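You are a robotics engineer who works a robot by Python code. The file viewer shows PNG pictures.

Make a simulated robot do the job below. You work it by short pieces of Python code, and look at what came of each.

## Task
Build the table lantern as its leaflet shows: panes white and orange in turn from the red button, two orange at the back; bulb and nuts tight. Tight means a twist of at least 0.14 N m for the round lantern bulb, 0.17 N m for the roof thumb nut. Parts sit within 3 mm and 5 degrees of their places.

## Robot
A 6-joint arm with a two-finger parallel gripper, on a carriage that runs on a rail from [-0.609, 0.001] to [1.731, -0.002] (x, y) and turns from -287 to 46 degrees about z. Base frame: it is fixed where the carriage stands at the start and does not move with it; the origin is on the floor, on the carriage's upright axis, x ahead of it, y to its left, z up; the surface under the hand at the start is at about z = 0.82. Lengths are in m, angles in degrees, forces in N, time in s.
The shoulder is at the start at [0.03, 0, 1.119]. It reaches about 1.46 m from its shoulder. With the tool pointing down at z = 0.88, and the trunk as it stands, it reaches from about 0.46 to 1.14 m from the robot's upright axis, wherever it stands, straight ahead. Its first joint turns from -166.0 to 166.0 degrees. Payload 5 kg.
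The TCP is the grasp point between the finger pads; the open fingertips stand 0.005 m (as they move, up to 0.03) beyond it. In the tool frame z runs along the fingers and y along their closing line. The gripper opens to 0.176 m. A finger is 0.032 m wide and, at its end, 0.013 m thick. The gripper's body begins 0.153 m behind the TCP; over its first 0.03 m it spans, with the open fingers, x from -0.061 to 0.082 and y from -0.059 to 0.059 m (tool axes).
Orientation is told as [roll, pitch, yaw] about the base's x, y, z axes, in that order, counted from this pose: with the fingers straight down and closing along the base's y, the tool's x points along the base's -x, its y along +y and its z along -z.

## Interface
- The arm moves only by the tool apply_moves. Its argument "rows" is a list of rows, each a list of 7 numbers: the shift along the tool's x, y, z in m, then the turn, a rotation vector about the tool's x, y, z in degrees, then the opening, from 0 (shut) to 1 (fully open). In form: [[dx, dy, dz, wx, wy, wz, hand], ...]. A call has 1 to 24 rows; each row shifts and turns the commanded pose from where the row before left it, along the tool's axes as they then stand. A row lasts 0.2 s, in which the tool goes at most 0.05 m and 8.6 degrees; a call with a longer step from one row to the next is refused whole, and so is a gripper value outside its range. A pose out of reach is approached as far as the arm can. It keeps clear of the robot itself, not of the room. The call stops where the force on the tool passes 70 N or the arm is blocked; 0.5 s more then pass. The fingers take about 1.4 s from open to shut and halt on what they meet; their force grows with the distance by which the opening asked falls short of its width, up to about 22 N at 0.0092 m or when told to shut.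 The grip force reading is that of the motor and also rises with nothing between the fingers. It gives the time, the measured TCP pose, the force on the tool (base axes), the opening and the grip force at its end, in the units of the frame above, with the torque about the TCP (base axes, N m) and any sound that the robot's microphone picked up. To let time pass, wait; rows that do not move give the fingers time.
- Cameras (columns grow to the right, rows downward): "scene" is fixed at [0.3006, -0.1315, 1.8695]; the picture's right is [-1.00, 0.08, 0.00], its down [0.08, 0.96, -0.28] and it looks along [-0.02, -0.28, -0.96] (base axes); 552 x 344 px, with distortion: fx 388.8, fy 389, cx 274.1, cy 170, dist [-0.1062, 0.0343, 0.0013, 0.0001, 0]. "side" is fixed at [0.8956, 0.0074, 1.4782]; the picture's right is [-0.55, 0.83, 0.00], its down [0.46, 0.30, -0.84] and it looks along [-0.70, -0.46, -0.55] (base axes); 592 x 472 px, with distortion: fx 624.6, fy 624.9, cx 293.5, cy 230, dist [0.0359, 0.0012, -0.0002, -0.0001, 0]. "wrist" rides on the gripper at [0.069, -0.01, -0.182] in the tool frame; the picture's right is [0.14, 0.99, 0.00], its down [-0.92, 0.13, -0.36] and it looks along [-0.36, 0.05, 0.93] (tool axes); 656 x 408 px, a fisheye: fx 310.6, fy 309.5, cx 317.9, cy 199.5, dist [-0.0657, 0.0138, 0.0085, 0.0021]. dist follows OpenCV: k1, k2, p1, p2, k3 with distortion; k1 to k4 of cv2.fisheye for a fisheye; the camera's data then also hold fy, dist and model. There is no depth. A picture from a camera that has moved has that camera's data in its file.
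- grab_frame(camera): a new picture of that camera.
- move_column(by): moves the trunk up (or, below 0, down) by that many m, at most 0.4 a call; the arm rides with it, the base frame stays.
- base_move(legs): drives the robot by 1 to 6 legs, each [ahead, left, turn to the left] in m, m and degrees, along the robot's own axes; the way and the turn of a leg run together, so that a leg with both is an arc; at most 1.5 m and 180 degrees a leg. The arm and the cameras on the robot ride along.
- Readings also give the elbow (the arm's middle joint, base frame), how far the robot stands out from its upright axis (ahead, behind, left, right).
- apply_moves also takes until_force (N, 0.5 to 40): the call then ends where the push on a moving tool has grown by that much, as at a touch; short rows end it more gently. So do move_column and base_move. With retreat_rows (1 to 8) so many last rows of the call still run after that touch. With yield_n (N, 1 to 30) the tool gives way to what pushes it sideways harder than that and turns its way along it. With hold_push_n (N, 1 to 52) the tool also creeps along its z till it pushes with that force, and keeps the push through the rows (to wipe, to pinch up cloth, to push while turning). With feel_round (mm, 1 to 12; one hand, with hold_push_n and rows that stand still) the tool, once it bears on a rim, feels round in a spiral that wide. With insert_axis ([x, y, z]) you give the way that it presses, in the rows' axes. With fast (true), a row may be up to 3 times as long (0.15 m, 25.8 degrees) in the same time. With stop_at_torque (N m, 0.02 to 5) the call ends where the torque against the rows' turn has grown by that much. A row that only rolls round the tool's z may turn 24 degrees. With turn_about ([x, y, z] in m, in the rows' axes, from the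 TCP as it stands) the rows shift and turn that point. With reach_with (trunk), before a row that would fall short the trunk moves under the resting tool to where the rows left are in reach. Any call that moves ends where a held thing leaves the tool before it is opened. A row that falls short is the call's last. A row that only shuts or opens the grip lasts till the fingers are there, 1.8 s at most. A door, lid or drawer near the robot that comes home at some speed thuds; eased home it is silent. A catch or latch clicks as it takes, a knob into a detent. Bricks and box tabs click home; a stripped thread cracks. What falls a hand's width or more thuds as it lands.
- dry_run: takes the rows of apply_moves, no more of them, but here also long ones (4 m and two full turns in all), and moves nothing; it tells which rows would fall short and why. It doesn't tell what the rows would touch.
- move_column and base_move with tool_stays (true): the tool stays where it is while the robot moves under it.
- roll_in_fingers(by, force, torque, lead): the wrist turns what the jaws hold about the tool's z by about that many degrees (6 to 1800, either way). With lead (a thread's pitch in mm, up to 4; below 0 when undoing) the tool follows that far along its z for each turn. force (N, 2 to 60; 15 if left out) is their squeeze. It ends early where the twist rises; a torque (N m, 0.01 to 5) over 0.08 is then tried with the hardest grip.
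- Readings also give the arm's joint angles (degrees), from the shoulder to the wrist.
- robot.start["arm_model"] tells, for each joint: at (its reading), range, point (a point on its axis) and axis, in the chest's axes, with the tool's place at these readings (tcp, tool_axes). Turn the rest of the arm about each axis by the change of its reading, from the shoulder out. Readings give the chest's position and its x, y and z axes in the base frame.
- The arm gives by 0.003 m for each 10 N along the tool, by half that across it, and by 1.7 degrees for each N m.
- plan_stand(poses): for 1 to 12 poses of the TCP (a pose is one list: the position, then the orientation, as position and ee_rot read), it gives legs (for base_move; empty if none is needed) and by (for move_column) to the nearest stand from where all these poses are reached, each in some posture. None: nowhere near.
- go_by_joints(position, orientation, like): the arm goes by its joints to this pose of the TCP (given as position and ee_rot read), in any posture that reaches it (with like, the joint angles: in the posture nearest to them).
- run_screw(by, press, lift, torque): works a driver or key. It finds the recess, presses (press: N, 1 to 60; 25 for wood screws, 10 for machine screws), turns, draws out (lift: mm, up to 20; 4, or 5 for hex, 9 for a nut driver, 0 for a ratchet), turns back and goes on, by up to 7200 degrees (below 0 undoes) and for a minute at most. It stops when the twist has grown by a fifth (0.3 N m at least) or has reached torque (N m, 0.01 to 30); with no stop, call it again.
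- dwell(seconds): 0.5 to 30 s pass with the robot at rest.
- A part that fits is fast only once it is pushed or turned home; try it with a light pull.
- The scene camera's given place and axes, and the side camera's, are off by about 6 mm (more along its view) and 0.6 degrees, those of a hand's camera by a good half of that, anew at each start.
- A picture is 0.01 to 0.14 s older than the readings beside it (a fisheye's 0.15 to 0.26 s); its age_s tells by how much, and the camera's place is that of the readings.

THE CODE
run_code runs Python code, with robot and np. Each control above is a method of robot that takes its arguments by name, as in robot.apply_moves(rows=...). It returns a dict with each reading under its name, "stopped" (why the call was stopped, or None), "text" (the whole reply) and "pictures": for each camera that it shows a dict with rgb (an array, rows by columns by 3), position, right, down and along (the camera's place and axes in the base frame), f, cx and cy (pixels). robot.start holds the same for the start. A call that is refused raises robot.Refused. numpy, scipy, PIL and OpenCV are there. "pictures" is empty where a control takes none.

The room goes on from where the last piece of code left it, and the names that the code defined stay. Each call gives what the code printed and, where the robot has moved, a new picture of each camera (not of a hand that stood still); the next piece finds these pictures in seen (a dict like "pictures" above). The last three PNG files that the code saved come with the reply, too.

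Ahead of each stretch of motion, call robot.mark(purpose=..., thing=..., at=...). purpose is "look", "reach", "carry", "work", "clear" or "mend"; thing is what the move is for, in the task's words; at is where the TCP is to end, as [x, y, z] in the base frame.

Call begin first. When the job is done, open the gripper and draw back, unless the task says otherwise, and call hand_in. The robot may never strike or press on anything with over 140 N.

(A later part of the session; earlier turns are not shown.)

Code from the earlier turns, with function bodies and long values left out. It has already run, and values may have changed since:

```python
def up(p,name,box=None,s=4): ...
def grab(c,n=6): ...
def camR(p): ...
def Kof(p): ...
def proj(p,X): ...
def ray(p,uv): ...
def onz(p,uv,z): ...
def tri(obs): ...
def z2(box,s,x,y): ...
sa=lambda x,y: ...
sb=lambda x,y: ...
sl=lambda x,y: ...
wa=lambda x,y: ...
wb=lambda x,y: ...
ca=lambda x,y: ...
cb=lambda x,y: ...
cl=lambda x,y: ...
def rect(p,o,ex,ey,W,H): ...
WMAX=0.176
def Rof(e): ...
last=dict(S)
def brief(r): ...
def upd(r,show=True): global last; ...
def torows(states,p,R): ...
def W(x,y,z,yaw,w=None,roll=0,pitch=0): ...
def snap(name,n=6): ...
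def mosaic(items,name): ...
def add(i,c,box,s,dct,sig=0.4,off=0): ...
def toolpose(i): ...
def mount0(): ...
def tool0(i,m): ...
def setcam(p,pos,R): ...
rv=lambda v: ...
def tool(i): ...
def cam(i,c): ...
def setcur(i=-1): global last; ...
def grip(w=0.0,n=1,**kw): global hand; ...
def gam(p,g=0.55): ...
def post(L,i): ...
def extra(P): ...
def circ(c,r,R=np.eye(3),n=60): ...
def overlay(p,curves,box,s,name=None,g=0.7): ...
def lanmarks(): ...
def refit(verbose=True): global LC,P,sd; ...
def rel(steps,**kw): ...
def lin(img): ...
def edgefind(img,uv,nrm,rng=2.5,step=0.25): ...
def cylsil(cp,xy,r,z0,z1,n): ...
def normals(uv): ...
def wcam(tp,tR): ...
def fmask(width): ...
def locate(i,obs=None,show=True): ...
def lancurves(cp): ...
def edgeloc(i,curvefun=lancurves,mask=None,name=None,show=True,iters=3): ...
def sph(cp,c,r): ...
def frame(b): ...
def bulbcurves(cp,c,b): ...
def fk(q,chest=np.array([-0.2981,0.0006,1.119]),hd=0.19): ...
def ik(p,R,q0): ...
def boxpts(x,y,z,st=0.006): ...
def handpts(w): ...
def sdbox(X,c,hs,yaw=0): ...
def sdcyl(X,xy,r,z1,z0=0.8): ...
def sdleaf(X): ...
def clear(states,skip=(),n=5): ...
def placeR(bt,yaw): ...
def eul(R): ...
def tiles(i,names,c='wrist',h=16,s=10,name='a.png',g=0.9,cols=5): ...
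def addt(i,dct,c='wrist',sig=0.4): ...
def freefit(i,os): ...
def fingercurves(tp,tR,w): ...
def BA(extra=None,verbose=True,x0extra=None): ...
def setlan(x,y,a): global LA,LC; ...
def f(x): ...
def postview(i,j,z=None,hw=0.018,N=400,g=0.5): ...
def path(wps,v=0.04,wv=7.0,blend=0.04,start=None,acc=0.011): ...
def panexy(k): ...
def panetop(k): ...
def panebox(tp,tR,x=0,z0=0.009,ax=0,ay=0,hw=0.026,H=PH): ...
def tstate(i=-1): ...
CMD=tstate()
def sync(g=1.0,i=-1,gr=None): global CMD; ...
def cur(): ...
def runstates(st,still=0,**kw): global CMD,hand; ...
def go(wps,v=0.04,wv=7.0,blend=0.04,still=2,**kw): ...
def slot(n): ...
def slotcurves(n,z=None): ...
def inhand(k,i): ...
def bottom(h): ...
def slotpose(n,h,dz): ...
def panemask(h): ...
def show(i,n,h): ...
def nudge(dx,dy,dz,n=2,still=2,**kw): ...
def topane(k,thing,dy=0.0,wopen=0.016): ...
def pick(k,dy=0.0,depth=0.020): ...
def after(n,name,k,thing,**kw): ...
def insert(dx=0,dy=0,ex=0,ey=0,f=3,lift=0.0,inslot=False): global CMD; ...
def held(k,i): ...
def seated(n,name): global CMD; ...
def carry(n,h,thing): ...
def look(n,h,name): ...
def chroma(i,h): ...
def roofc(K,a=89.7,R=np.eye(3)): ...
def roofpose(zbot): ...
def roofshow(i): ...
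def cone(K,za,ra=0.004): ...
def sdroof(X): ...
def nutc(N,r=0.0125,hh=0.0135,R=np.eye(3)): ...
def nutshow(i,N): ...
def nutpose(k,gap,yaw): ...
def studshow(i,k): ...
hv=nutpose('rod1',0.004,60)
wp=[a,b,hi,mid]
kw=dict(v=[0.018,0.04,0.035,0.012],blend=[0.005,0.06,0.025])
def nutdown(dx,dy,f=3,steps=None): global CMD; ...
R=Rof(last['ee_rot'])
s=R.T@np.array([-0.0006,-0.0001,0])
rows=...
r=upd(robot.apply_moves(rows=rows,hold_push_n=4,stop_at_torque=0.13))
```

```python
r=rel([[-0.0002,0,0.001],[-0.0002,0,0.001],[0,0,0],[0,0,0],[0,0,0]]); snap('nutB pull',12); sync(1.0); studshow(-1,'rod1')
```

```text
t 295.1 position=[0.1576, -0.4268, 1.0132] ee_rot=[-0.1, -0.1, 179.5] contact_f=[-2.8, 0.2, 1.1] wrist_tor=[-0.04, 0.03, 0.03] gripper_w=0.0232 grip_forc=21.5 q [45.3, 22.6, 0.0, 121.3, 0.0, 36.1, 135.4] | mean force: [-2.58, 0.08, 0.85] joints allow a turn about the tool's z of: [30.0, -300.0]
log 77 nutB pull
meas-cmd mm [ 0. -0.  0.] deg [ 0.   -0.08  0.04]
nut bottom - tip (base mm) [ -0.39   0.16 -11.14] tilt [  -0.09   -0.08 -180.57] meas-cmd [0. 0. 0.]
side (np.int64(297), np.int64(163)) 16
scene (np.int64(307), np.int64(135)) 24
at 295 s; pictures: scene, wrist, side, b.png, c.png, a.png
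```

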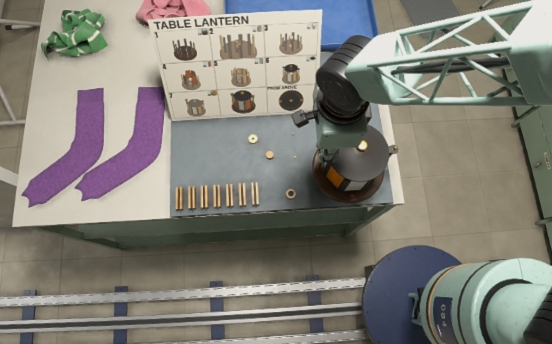

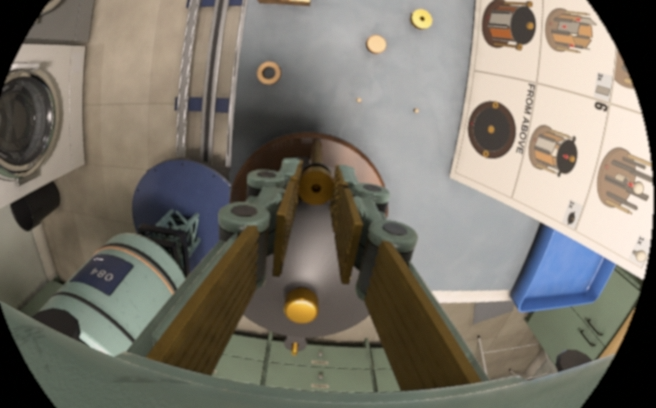

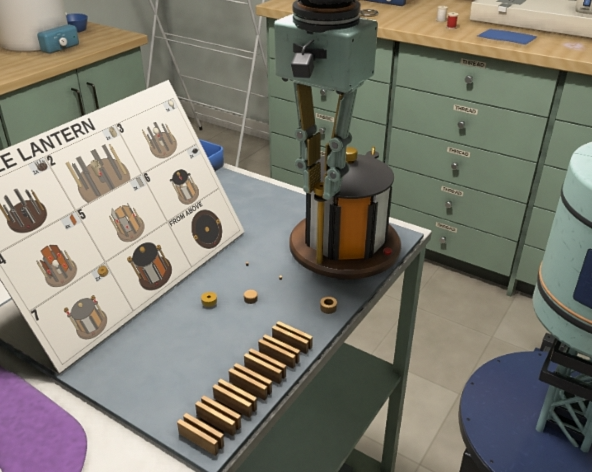

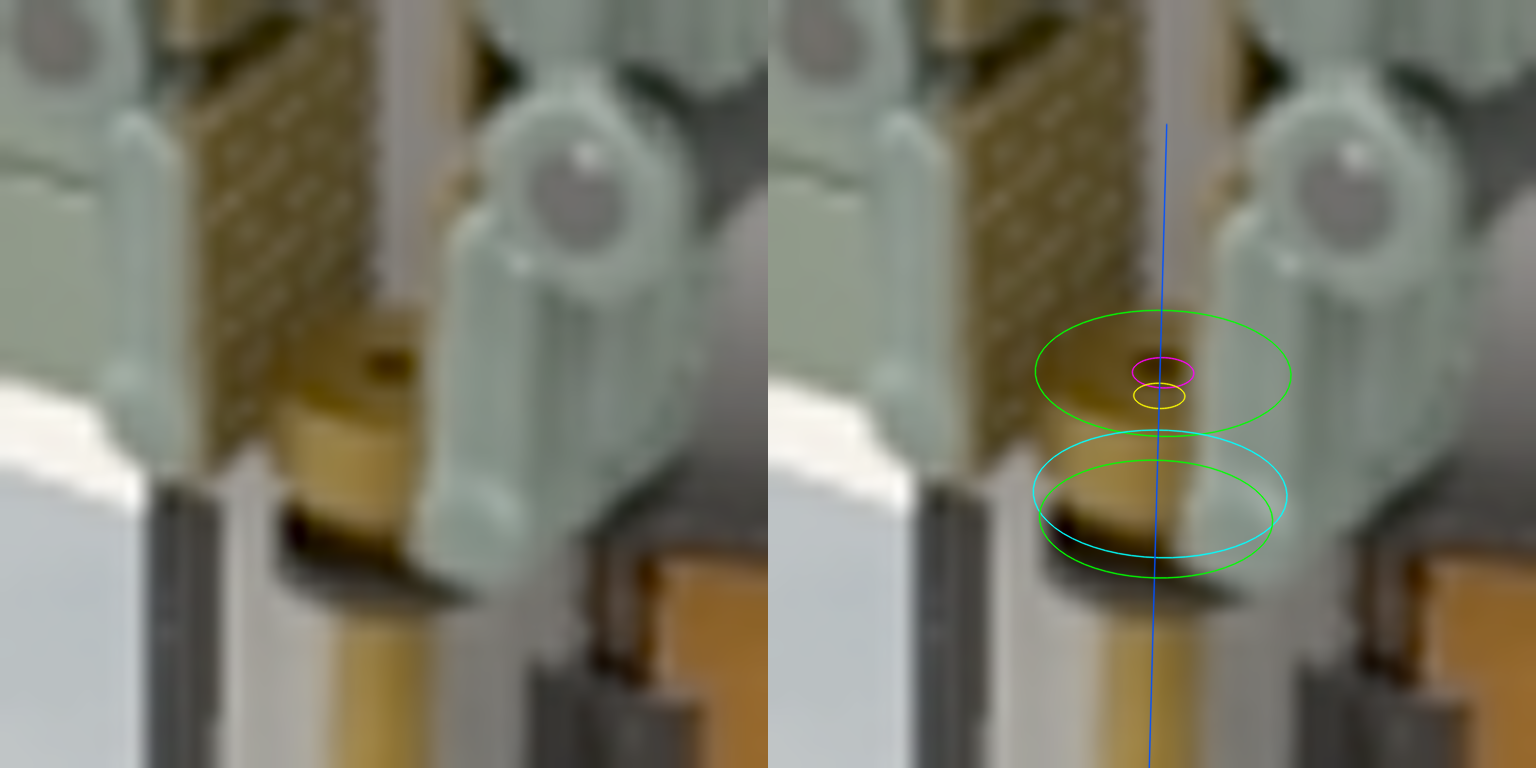

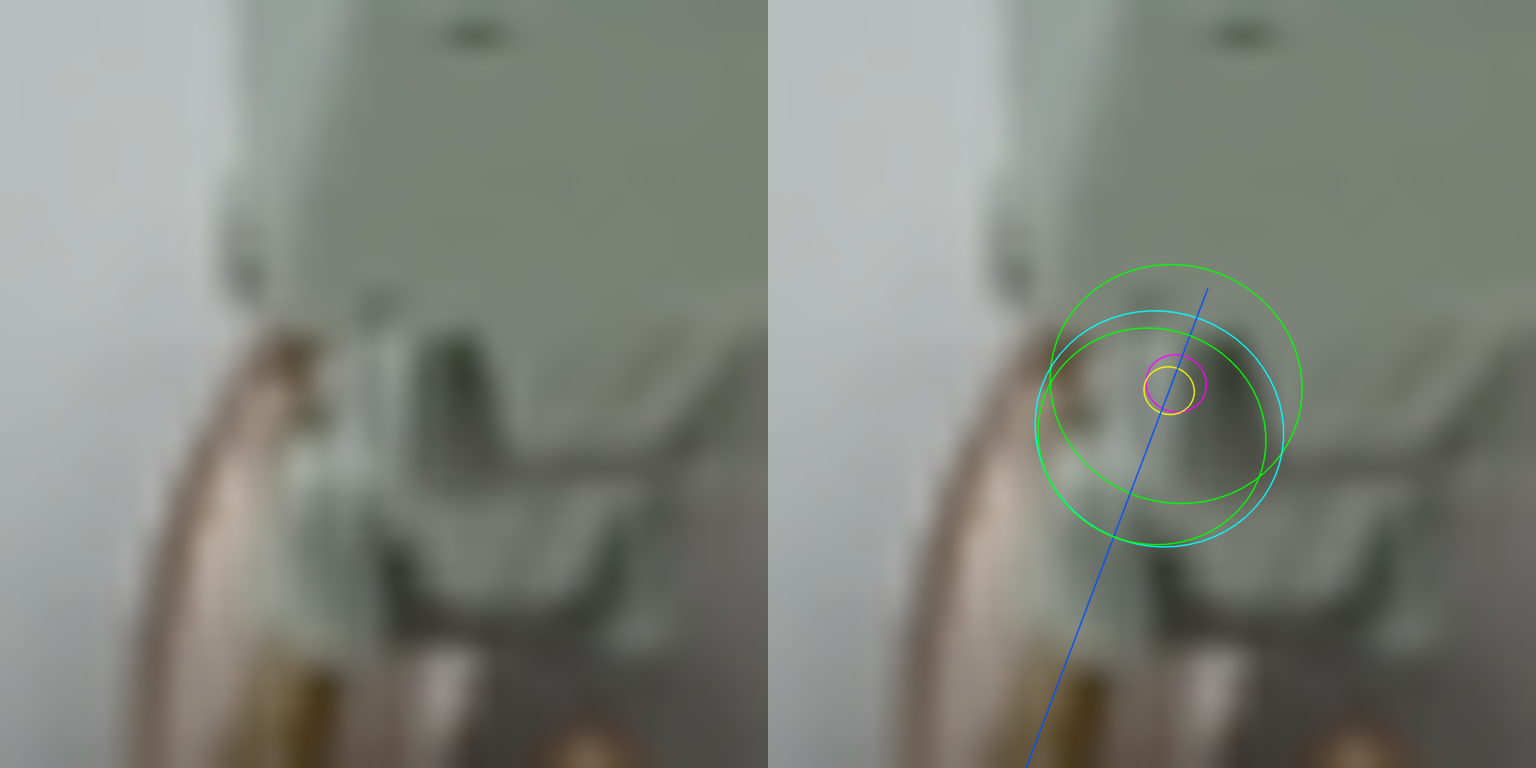

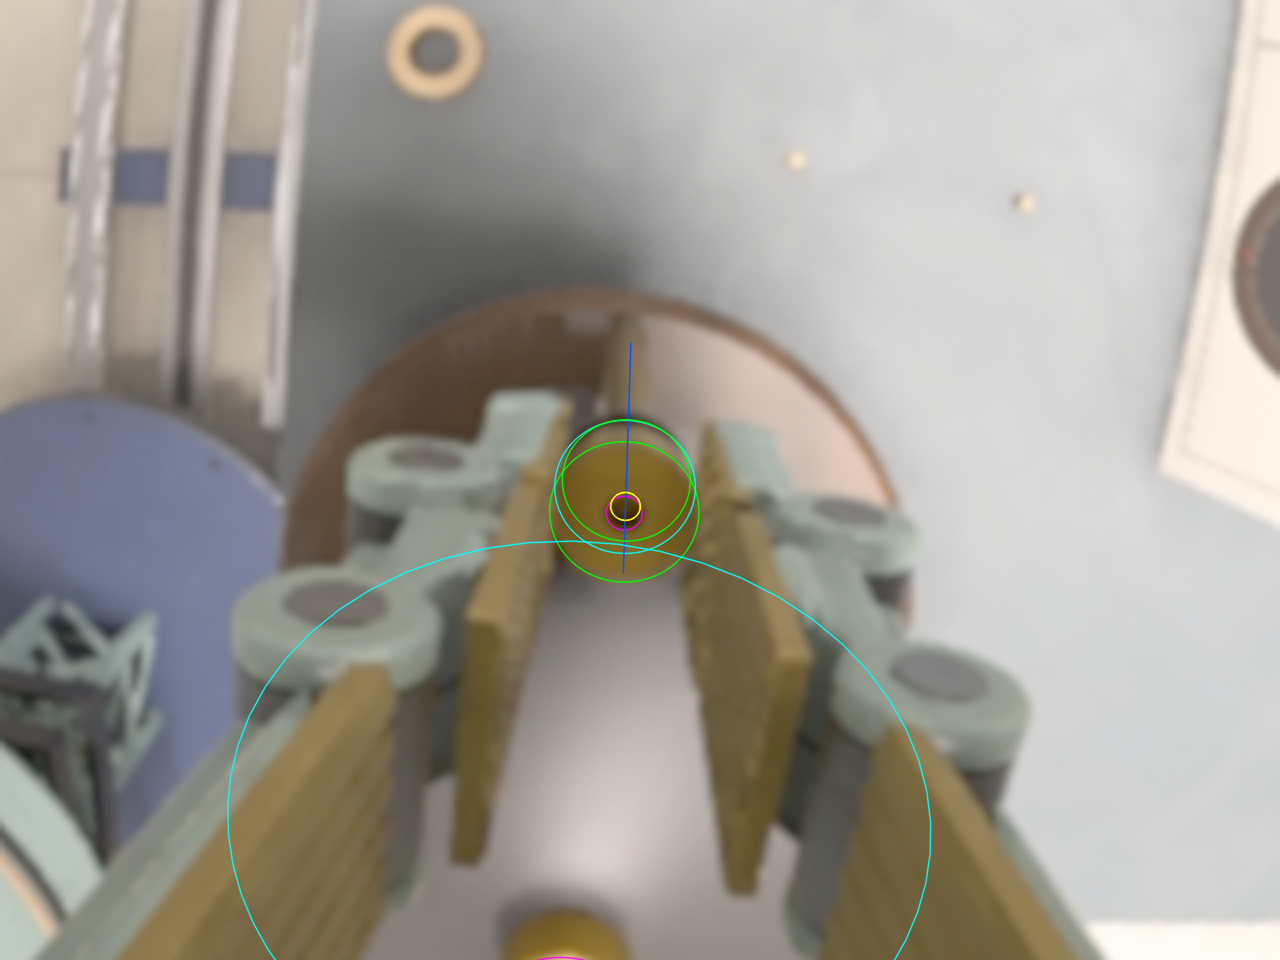

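```python
grip(0.031,1)
r=rel([[-0.0005,0,0.0017],[0,0,0],[0,0,0]]); snap('nutB open',12); sync(1.0); studshow(-1,'rod1')
```

```text
t 295.9 position=[0.1585, -0.4262, 1.0139] ee_rot=[-0.1, -0.1, 179.9] contact_f=[0.2, -1.0, 0.2] wrist_tor=[-0.01, -0.03, -0.01] gripper_w=0.0306 grip_forc=0.0 q [45.2, 22.7, 0.0, 121.2, 0.0, 36.2, 135.0] | mean force: [-0.85, -0.16, -0.02] joints allow a turn about the tool's z of: [30.0, -300.0]
t 296.7 position=[0.1584, -0.4264, 1.0176] ee_rot=[-0.1, -0.1, 179.9] contact_f=[-0.5, 0.4, 0.0] wrist_tor=[0.0, -0.03, -0.02] gripper_w=0.0306 grip_forc=0.1 q [45.3, 22.4, 0.0, 121.2, 0.0, 36.5, 134.9] | mean force: [-0.23, 0.41, -0.14] joints allow a turn about the tool's z of: [30.0, -300.0]
log 78 nutB open
meas-cmd mm [0.5 0.7 3.7] deg [-0.02  0.04  0.5 ]
nut bottom - tip (base mm) [ 0.09  0.86 -7.42] tilt [  -0.11   -0.03 -180.07] meas-cmd [0. 0. 0.]
side (np.int64(297), np.int64(163)) 16
scene (np.int64(307), np.int64(135)) 24
at 297 s; pictures: scene, wrist, side, b.png, c.png, a.png
```

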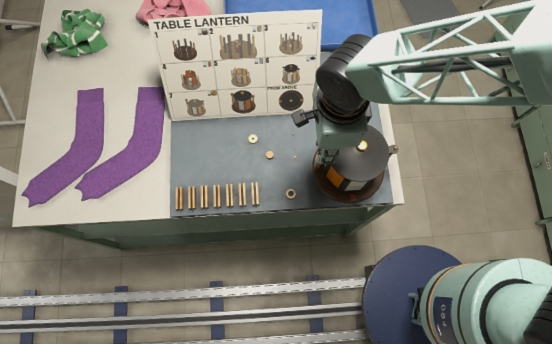

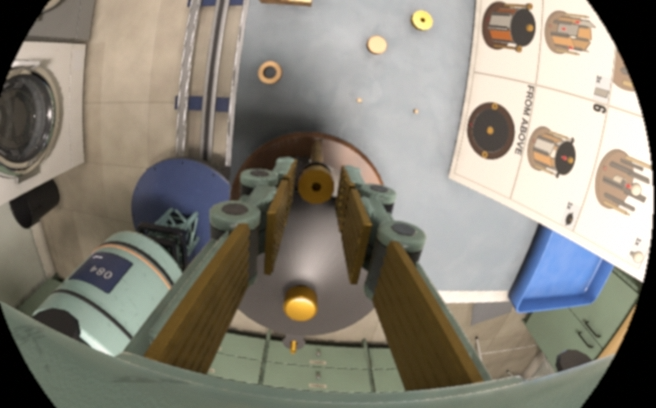

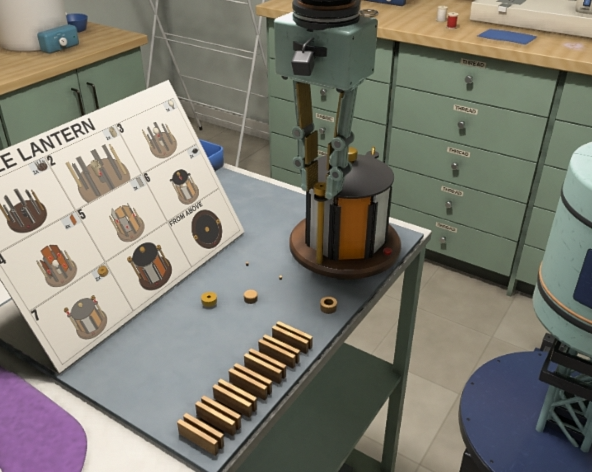

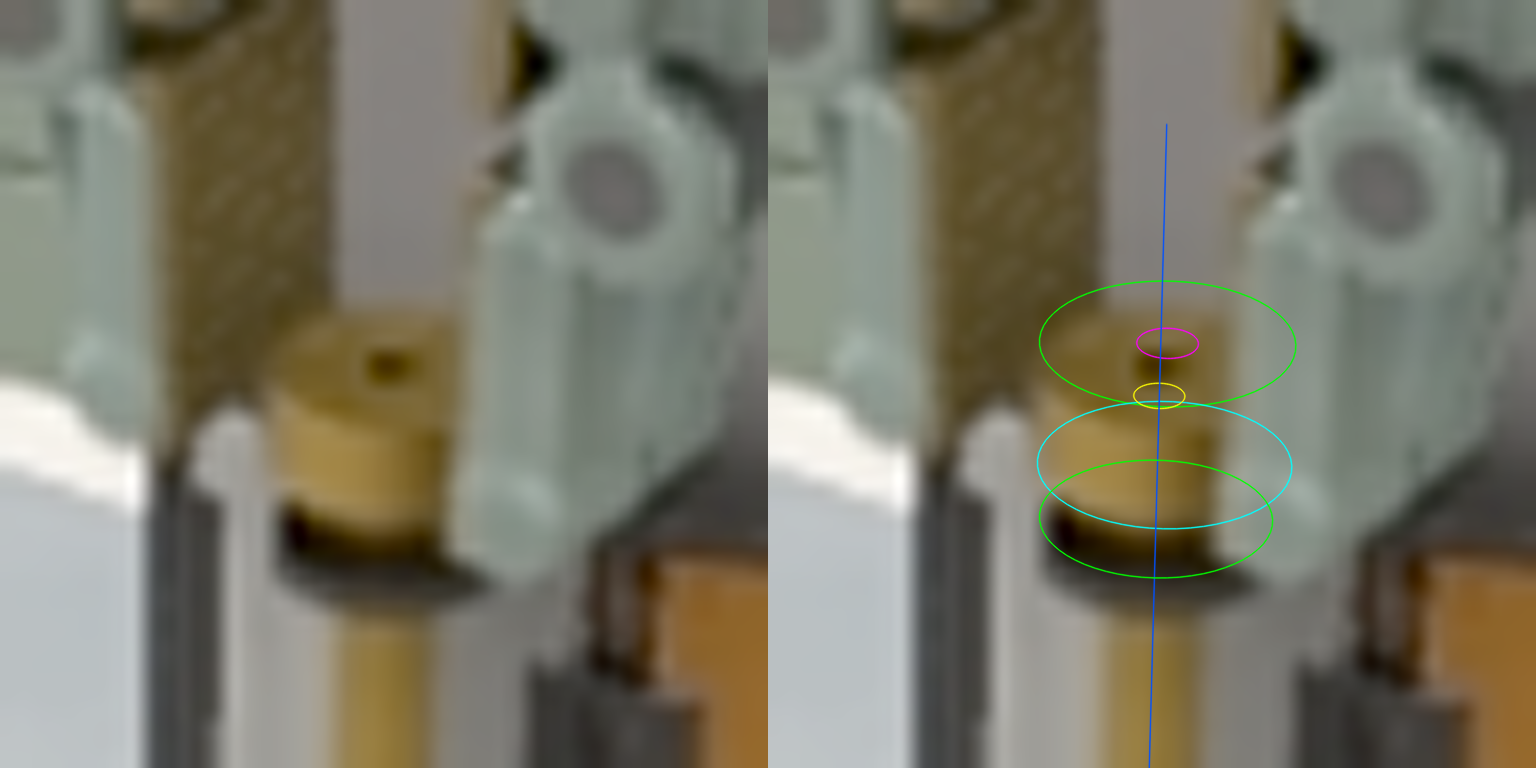

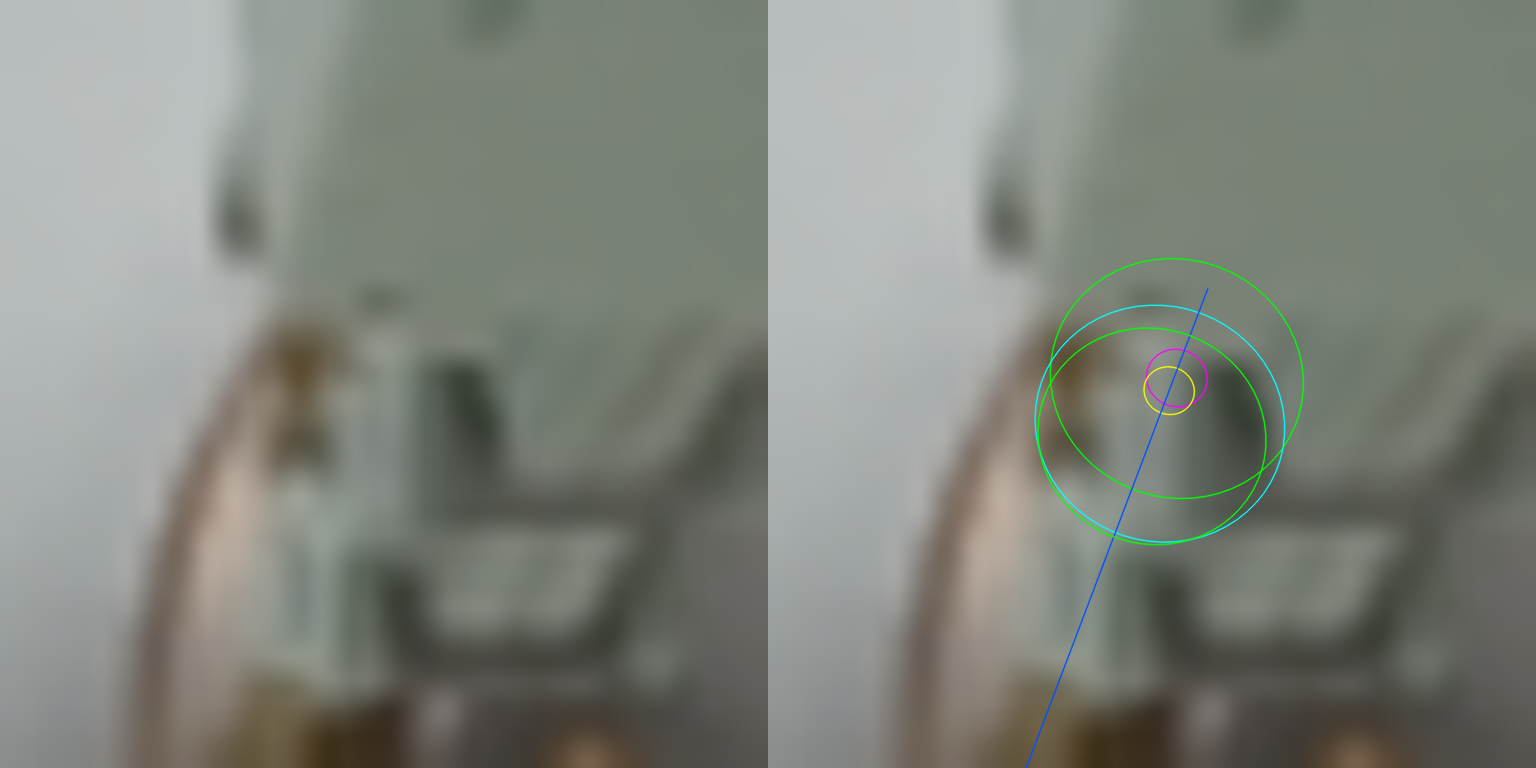

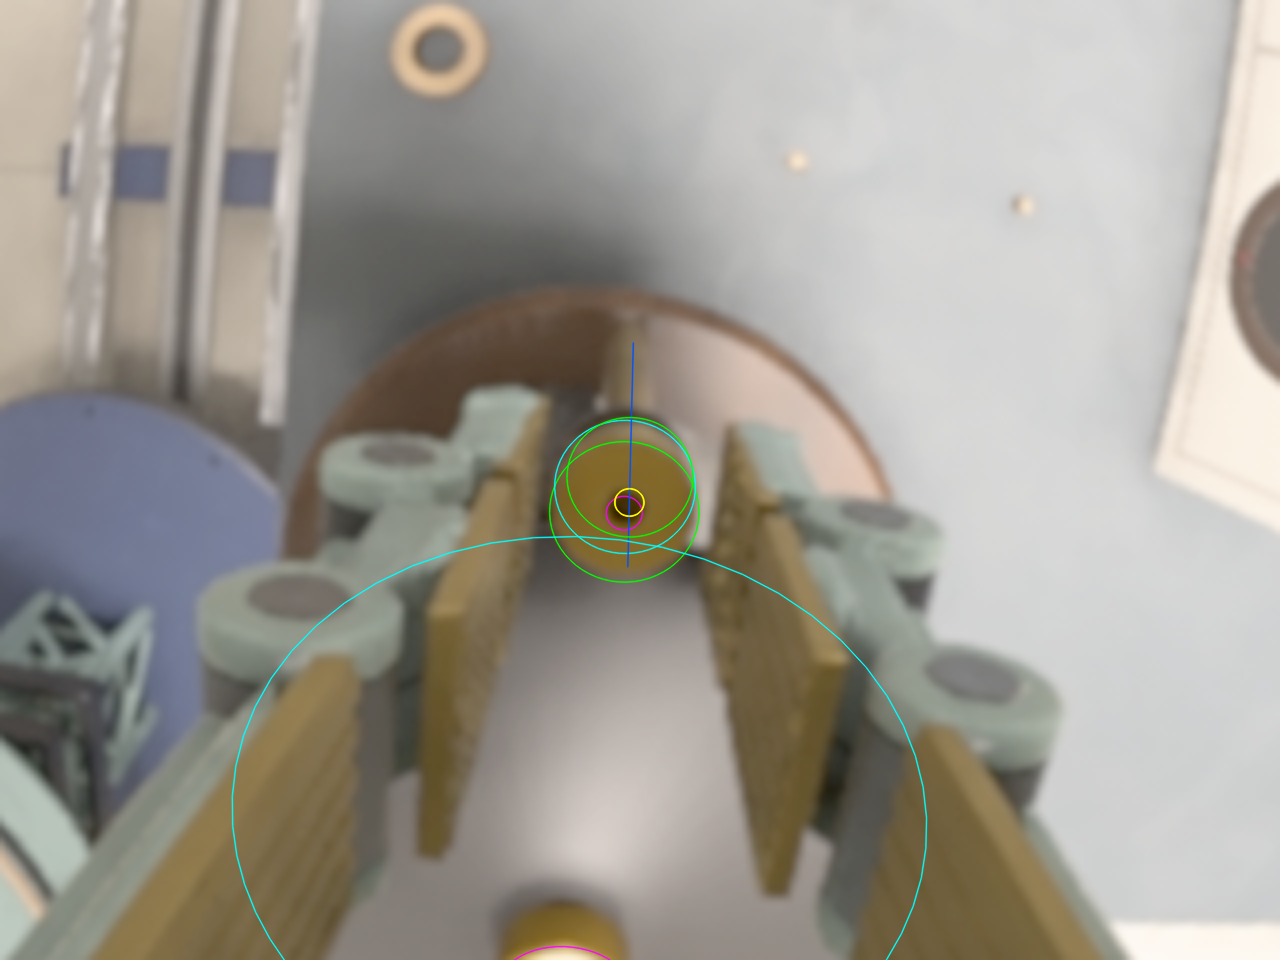

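```python
r=upd(robot.roll_in_fingers(by=840,force=14,torque=0.22,lead=0.8)); print(r['text']); hand=last['gripper_width']/WMAX
snap('nutB roll1',12); sync(1.0); studshow(-1,'rod1')
```

```text
t 335.7 position=[0.1576, -0.4276, 1.0134] ee_rot=[-0.1, -0.5, -120.2] contact_f=[0.4, -0.2, 0.0] wrist_tor=[0.0, -0.02, 0.0] gripper_w=0.0355 grip_forc=0.1 q [45.0, 22.6, 0.0, 121.4, -0.7, 35.9, 75.9] | mean force: [-0.34, -0.21, -0.11] fingers rolled: 840.0 strokes: 6
time: 335.7
position: [0.1576, -0.4276, 1.0134]
ee_rot: [-0.1, -0.5, -120.2]
contact_force: [0.4, -0.2, 0.0]
mean force: [-0.34, -0.21, -0.11]
wrist_torque: [0.0, -0.02, 0.0]
gripper_width: 0.0355
grip_force: 0.1
joint angles: [45.0, 22.6, 0.0, 121.4, -0.7, 35.9, 75.9]
elbow: [-0.063, -0.2057, 1.7043]
trunk travel left (down, up): [-0.086, 0.264]
robot x, y, heading: [-0.296, -0.0003, -0.0]
stands out: [2.259, 0.542, 0.319, 0.5]
chest position: [-0.2987, 0.0003, 1.1197]
chest axes: [[1.0, 0.0033, 0.0], [-0.0033, 1.0, 0.0], [0.0, 0.0, 1.0]]
fingers rolled: 840.0
strokes: 6
log 79 nutB roll1
meas-cmd mm [-0.6 -0.9 -3.1] deg [ 0.03 -0.43 59.86]
nut bottom - tip (base mm) [ -0.89  -0.2  -10.51] tilt [  -0.08   -0.46 -120.21] meas-cmd [0. 0. 0.]
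side (np.int64(297), np.int64(163)) 16
scene (np.int64(307), np.int64(135)) 24
at 336 s; pictures: scene, wrist, side, b.png, c.png, a.png
```

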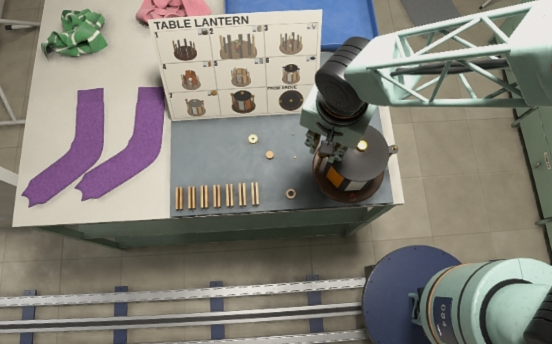

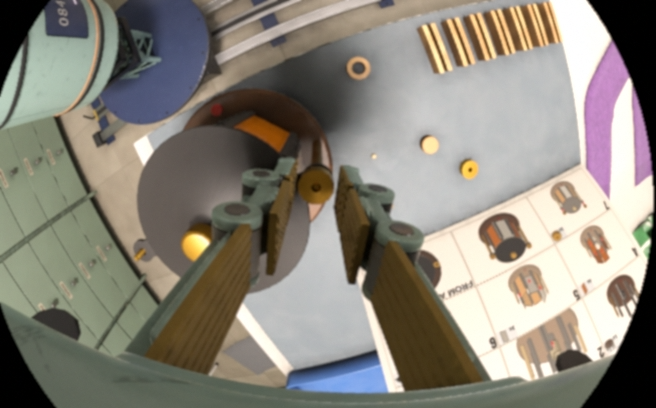

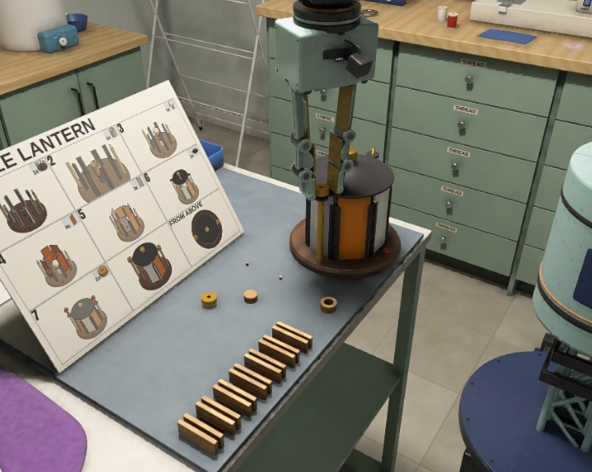

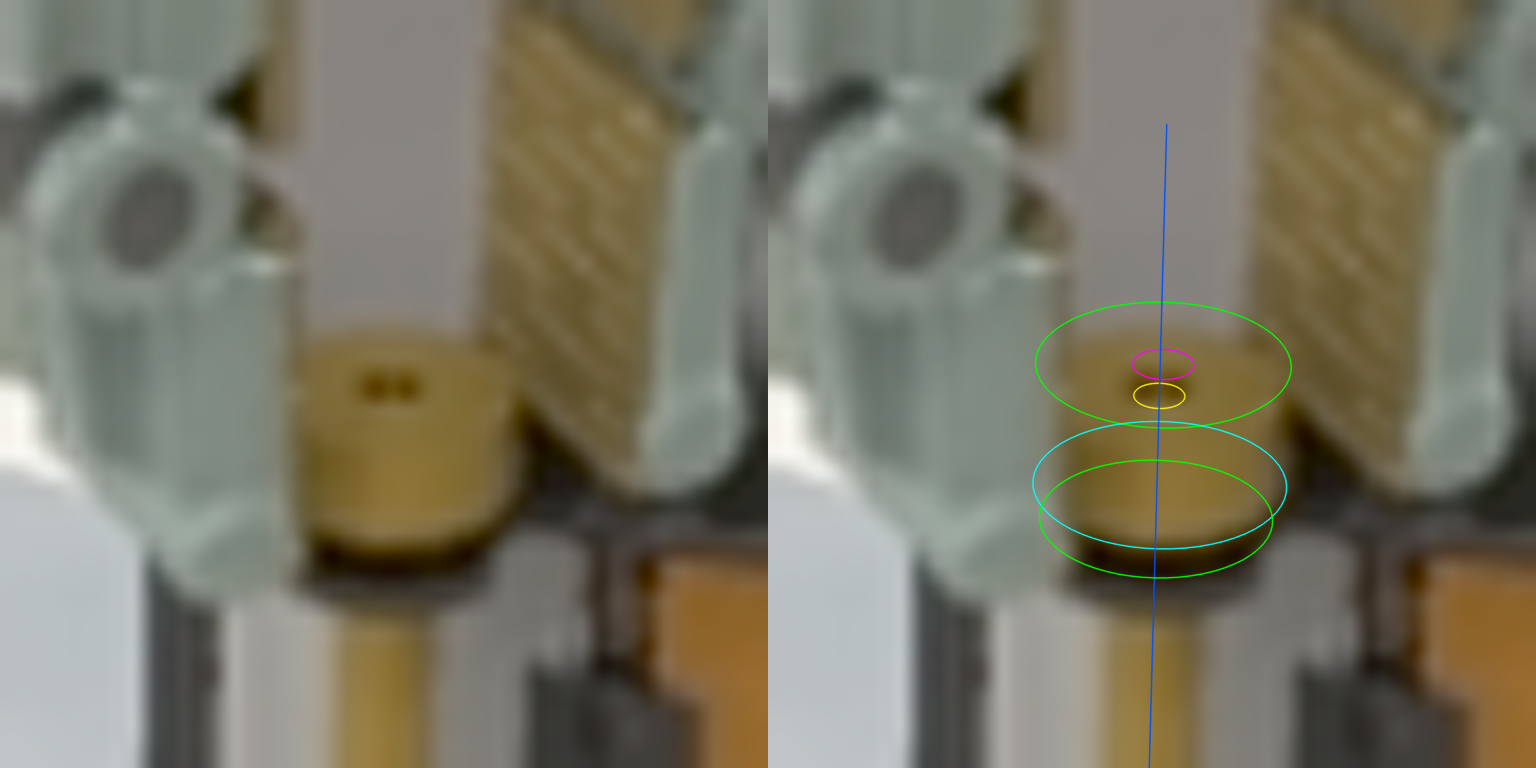

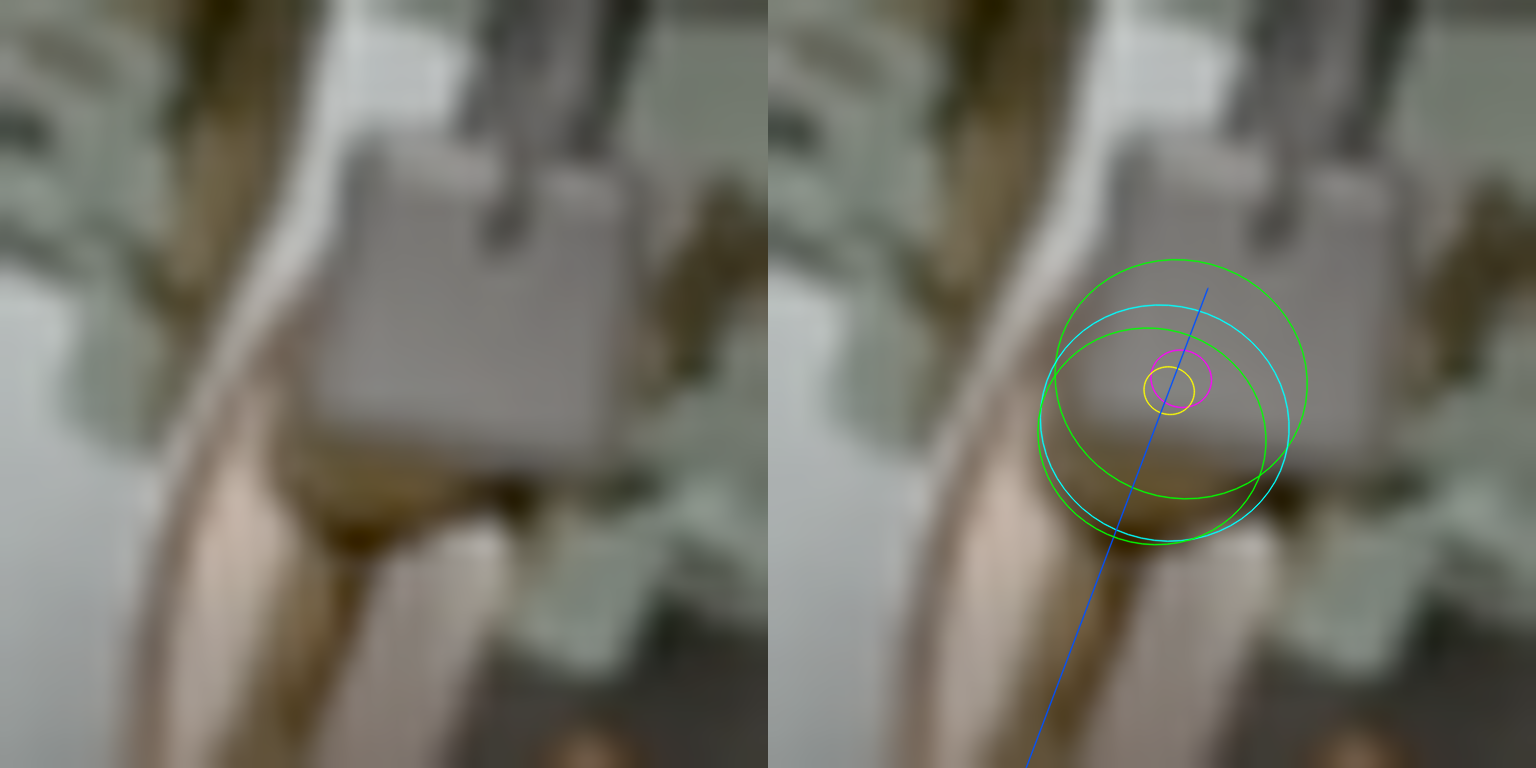

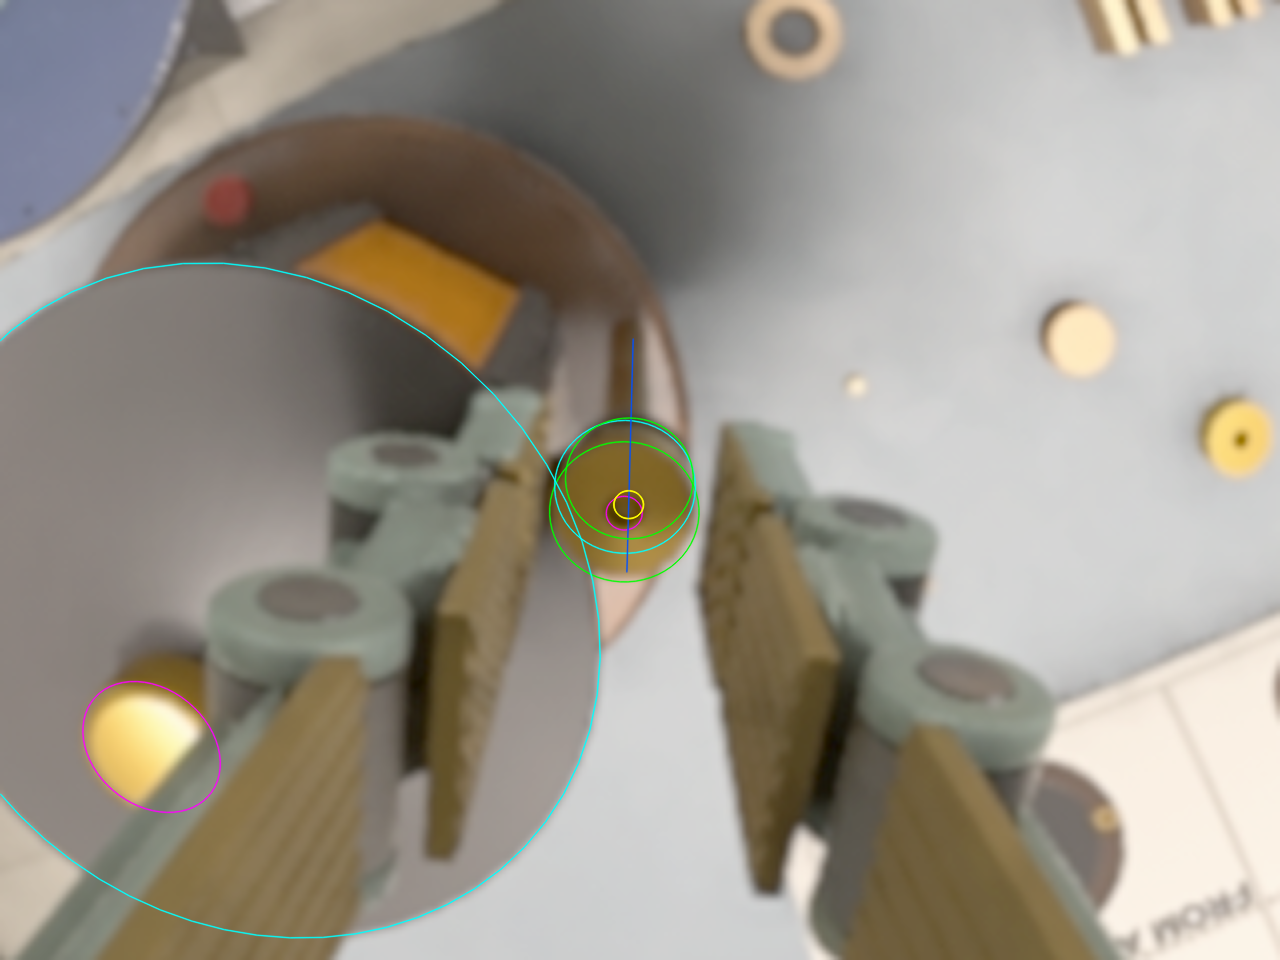

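```python
r=upd(robot.roll_in_fingers(by=1200,force=14,torque=0.22,lead=0.1)); print(r['text']); hand=last['gripper_width']/WMAX
snap('nutB roll2',12); sync(1.0); studshow(-1,'rod1'); overlay(cam(-1,'side'),lanmarks()[:3],(280,130,410,285),6,'c.png');
```

```text
t 364.1 position=[0.16, -0.4269, 1.0118] ee_rot=[-0.4, 0.3, -17.2] contact_f=[-0.3, 0.6, 0.2] wrist_tor=[-0.01, -0.01, 0.02] gripper_w=0.0355 grip_forc=0.1 q [45.0, 22.8, 0.0, 121.4, -0.8, 35.9, -26.9] | mean force: [0.14, -0.21, -0.09] fingers rolled: 435.0 strokes: 5 stopped: the twist at the wrist rose to the torque asked for
time: 364.1
position: [0.16, -0.4269, 1.0118]
ee_rot: [-0.4, 0.3, -17.2]
contact_force: [-0.3, 0.6, 0.2]
mean force: [0.14, -0.21, -0.09]
wrist_torque: [-0.01, -0.01, 0.02]
gripper_width: 0.0355
grip_force: 0.1
joint angles: [45.0, 22.8, 0.0, 121.4, -0.8, 35.9, -26.9]
elbow: [-0.0594, -0.2036, 1.7001]
trunk travel left (down, up): [-0.086, 0.264]
robot x, y, heading: [-0.296, -0.0003, -0.0]
stands out: [2.259, 0.542, 0.319, 0.5]
chest position: [-0.2987, 0.0003, 1.1197]
chest axes: [[1.0, 0.0033, 0.0], [-0.0033, 1.0, 0.0], [0.0, 0.0, 1.0]]
fingers rolled: 435.0
strokes: 5
stopped: the twist at the wrist rose to the torque asked for
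log 80 nutB roll2
meas-cmd mm [ 1.2  0.2 -2.2] deg [ -0.3    0.76 102.94]
nut bottom - tip (base mm) [  0.08  -0.31 -12.73] tilt [ -0.38   0.3  -17.27] meas-cmd [0. 0. 0.]
side (np.int64(297), np.int64(163)) 16
scene (np.int64(307), np.int64(135)) 24
at 364 s; pictures: scene, wrist, side, b.png, a.png, c.png
```

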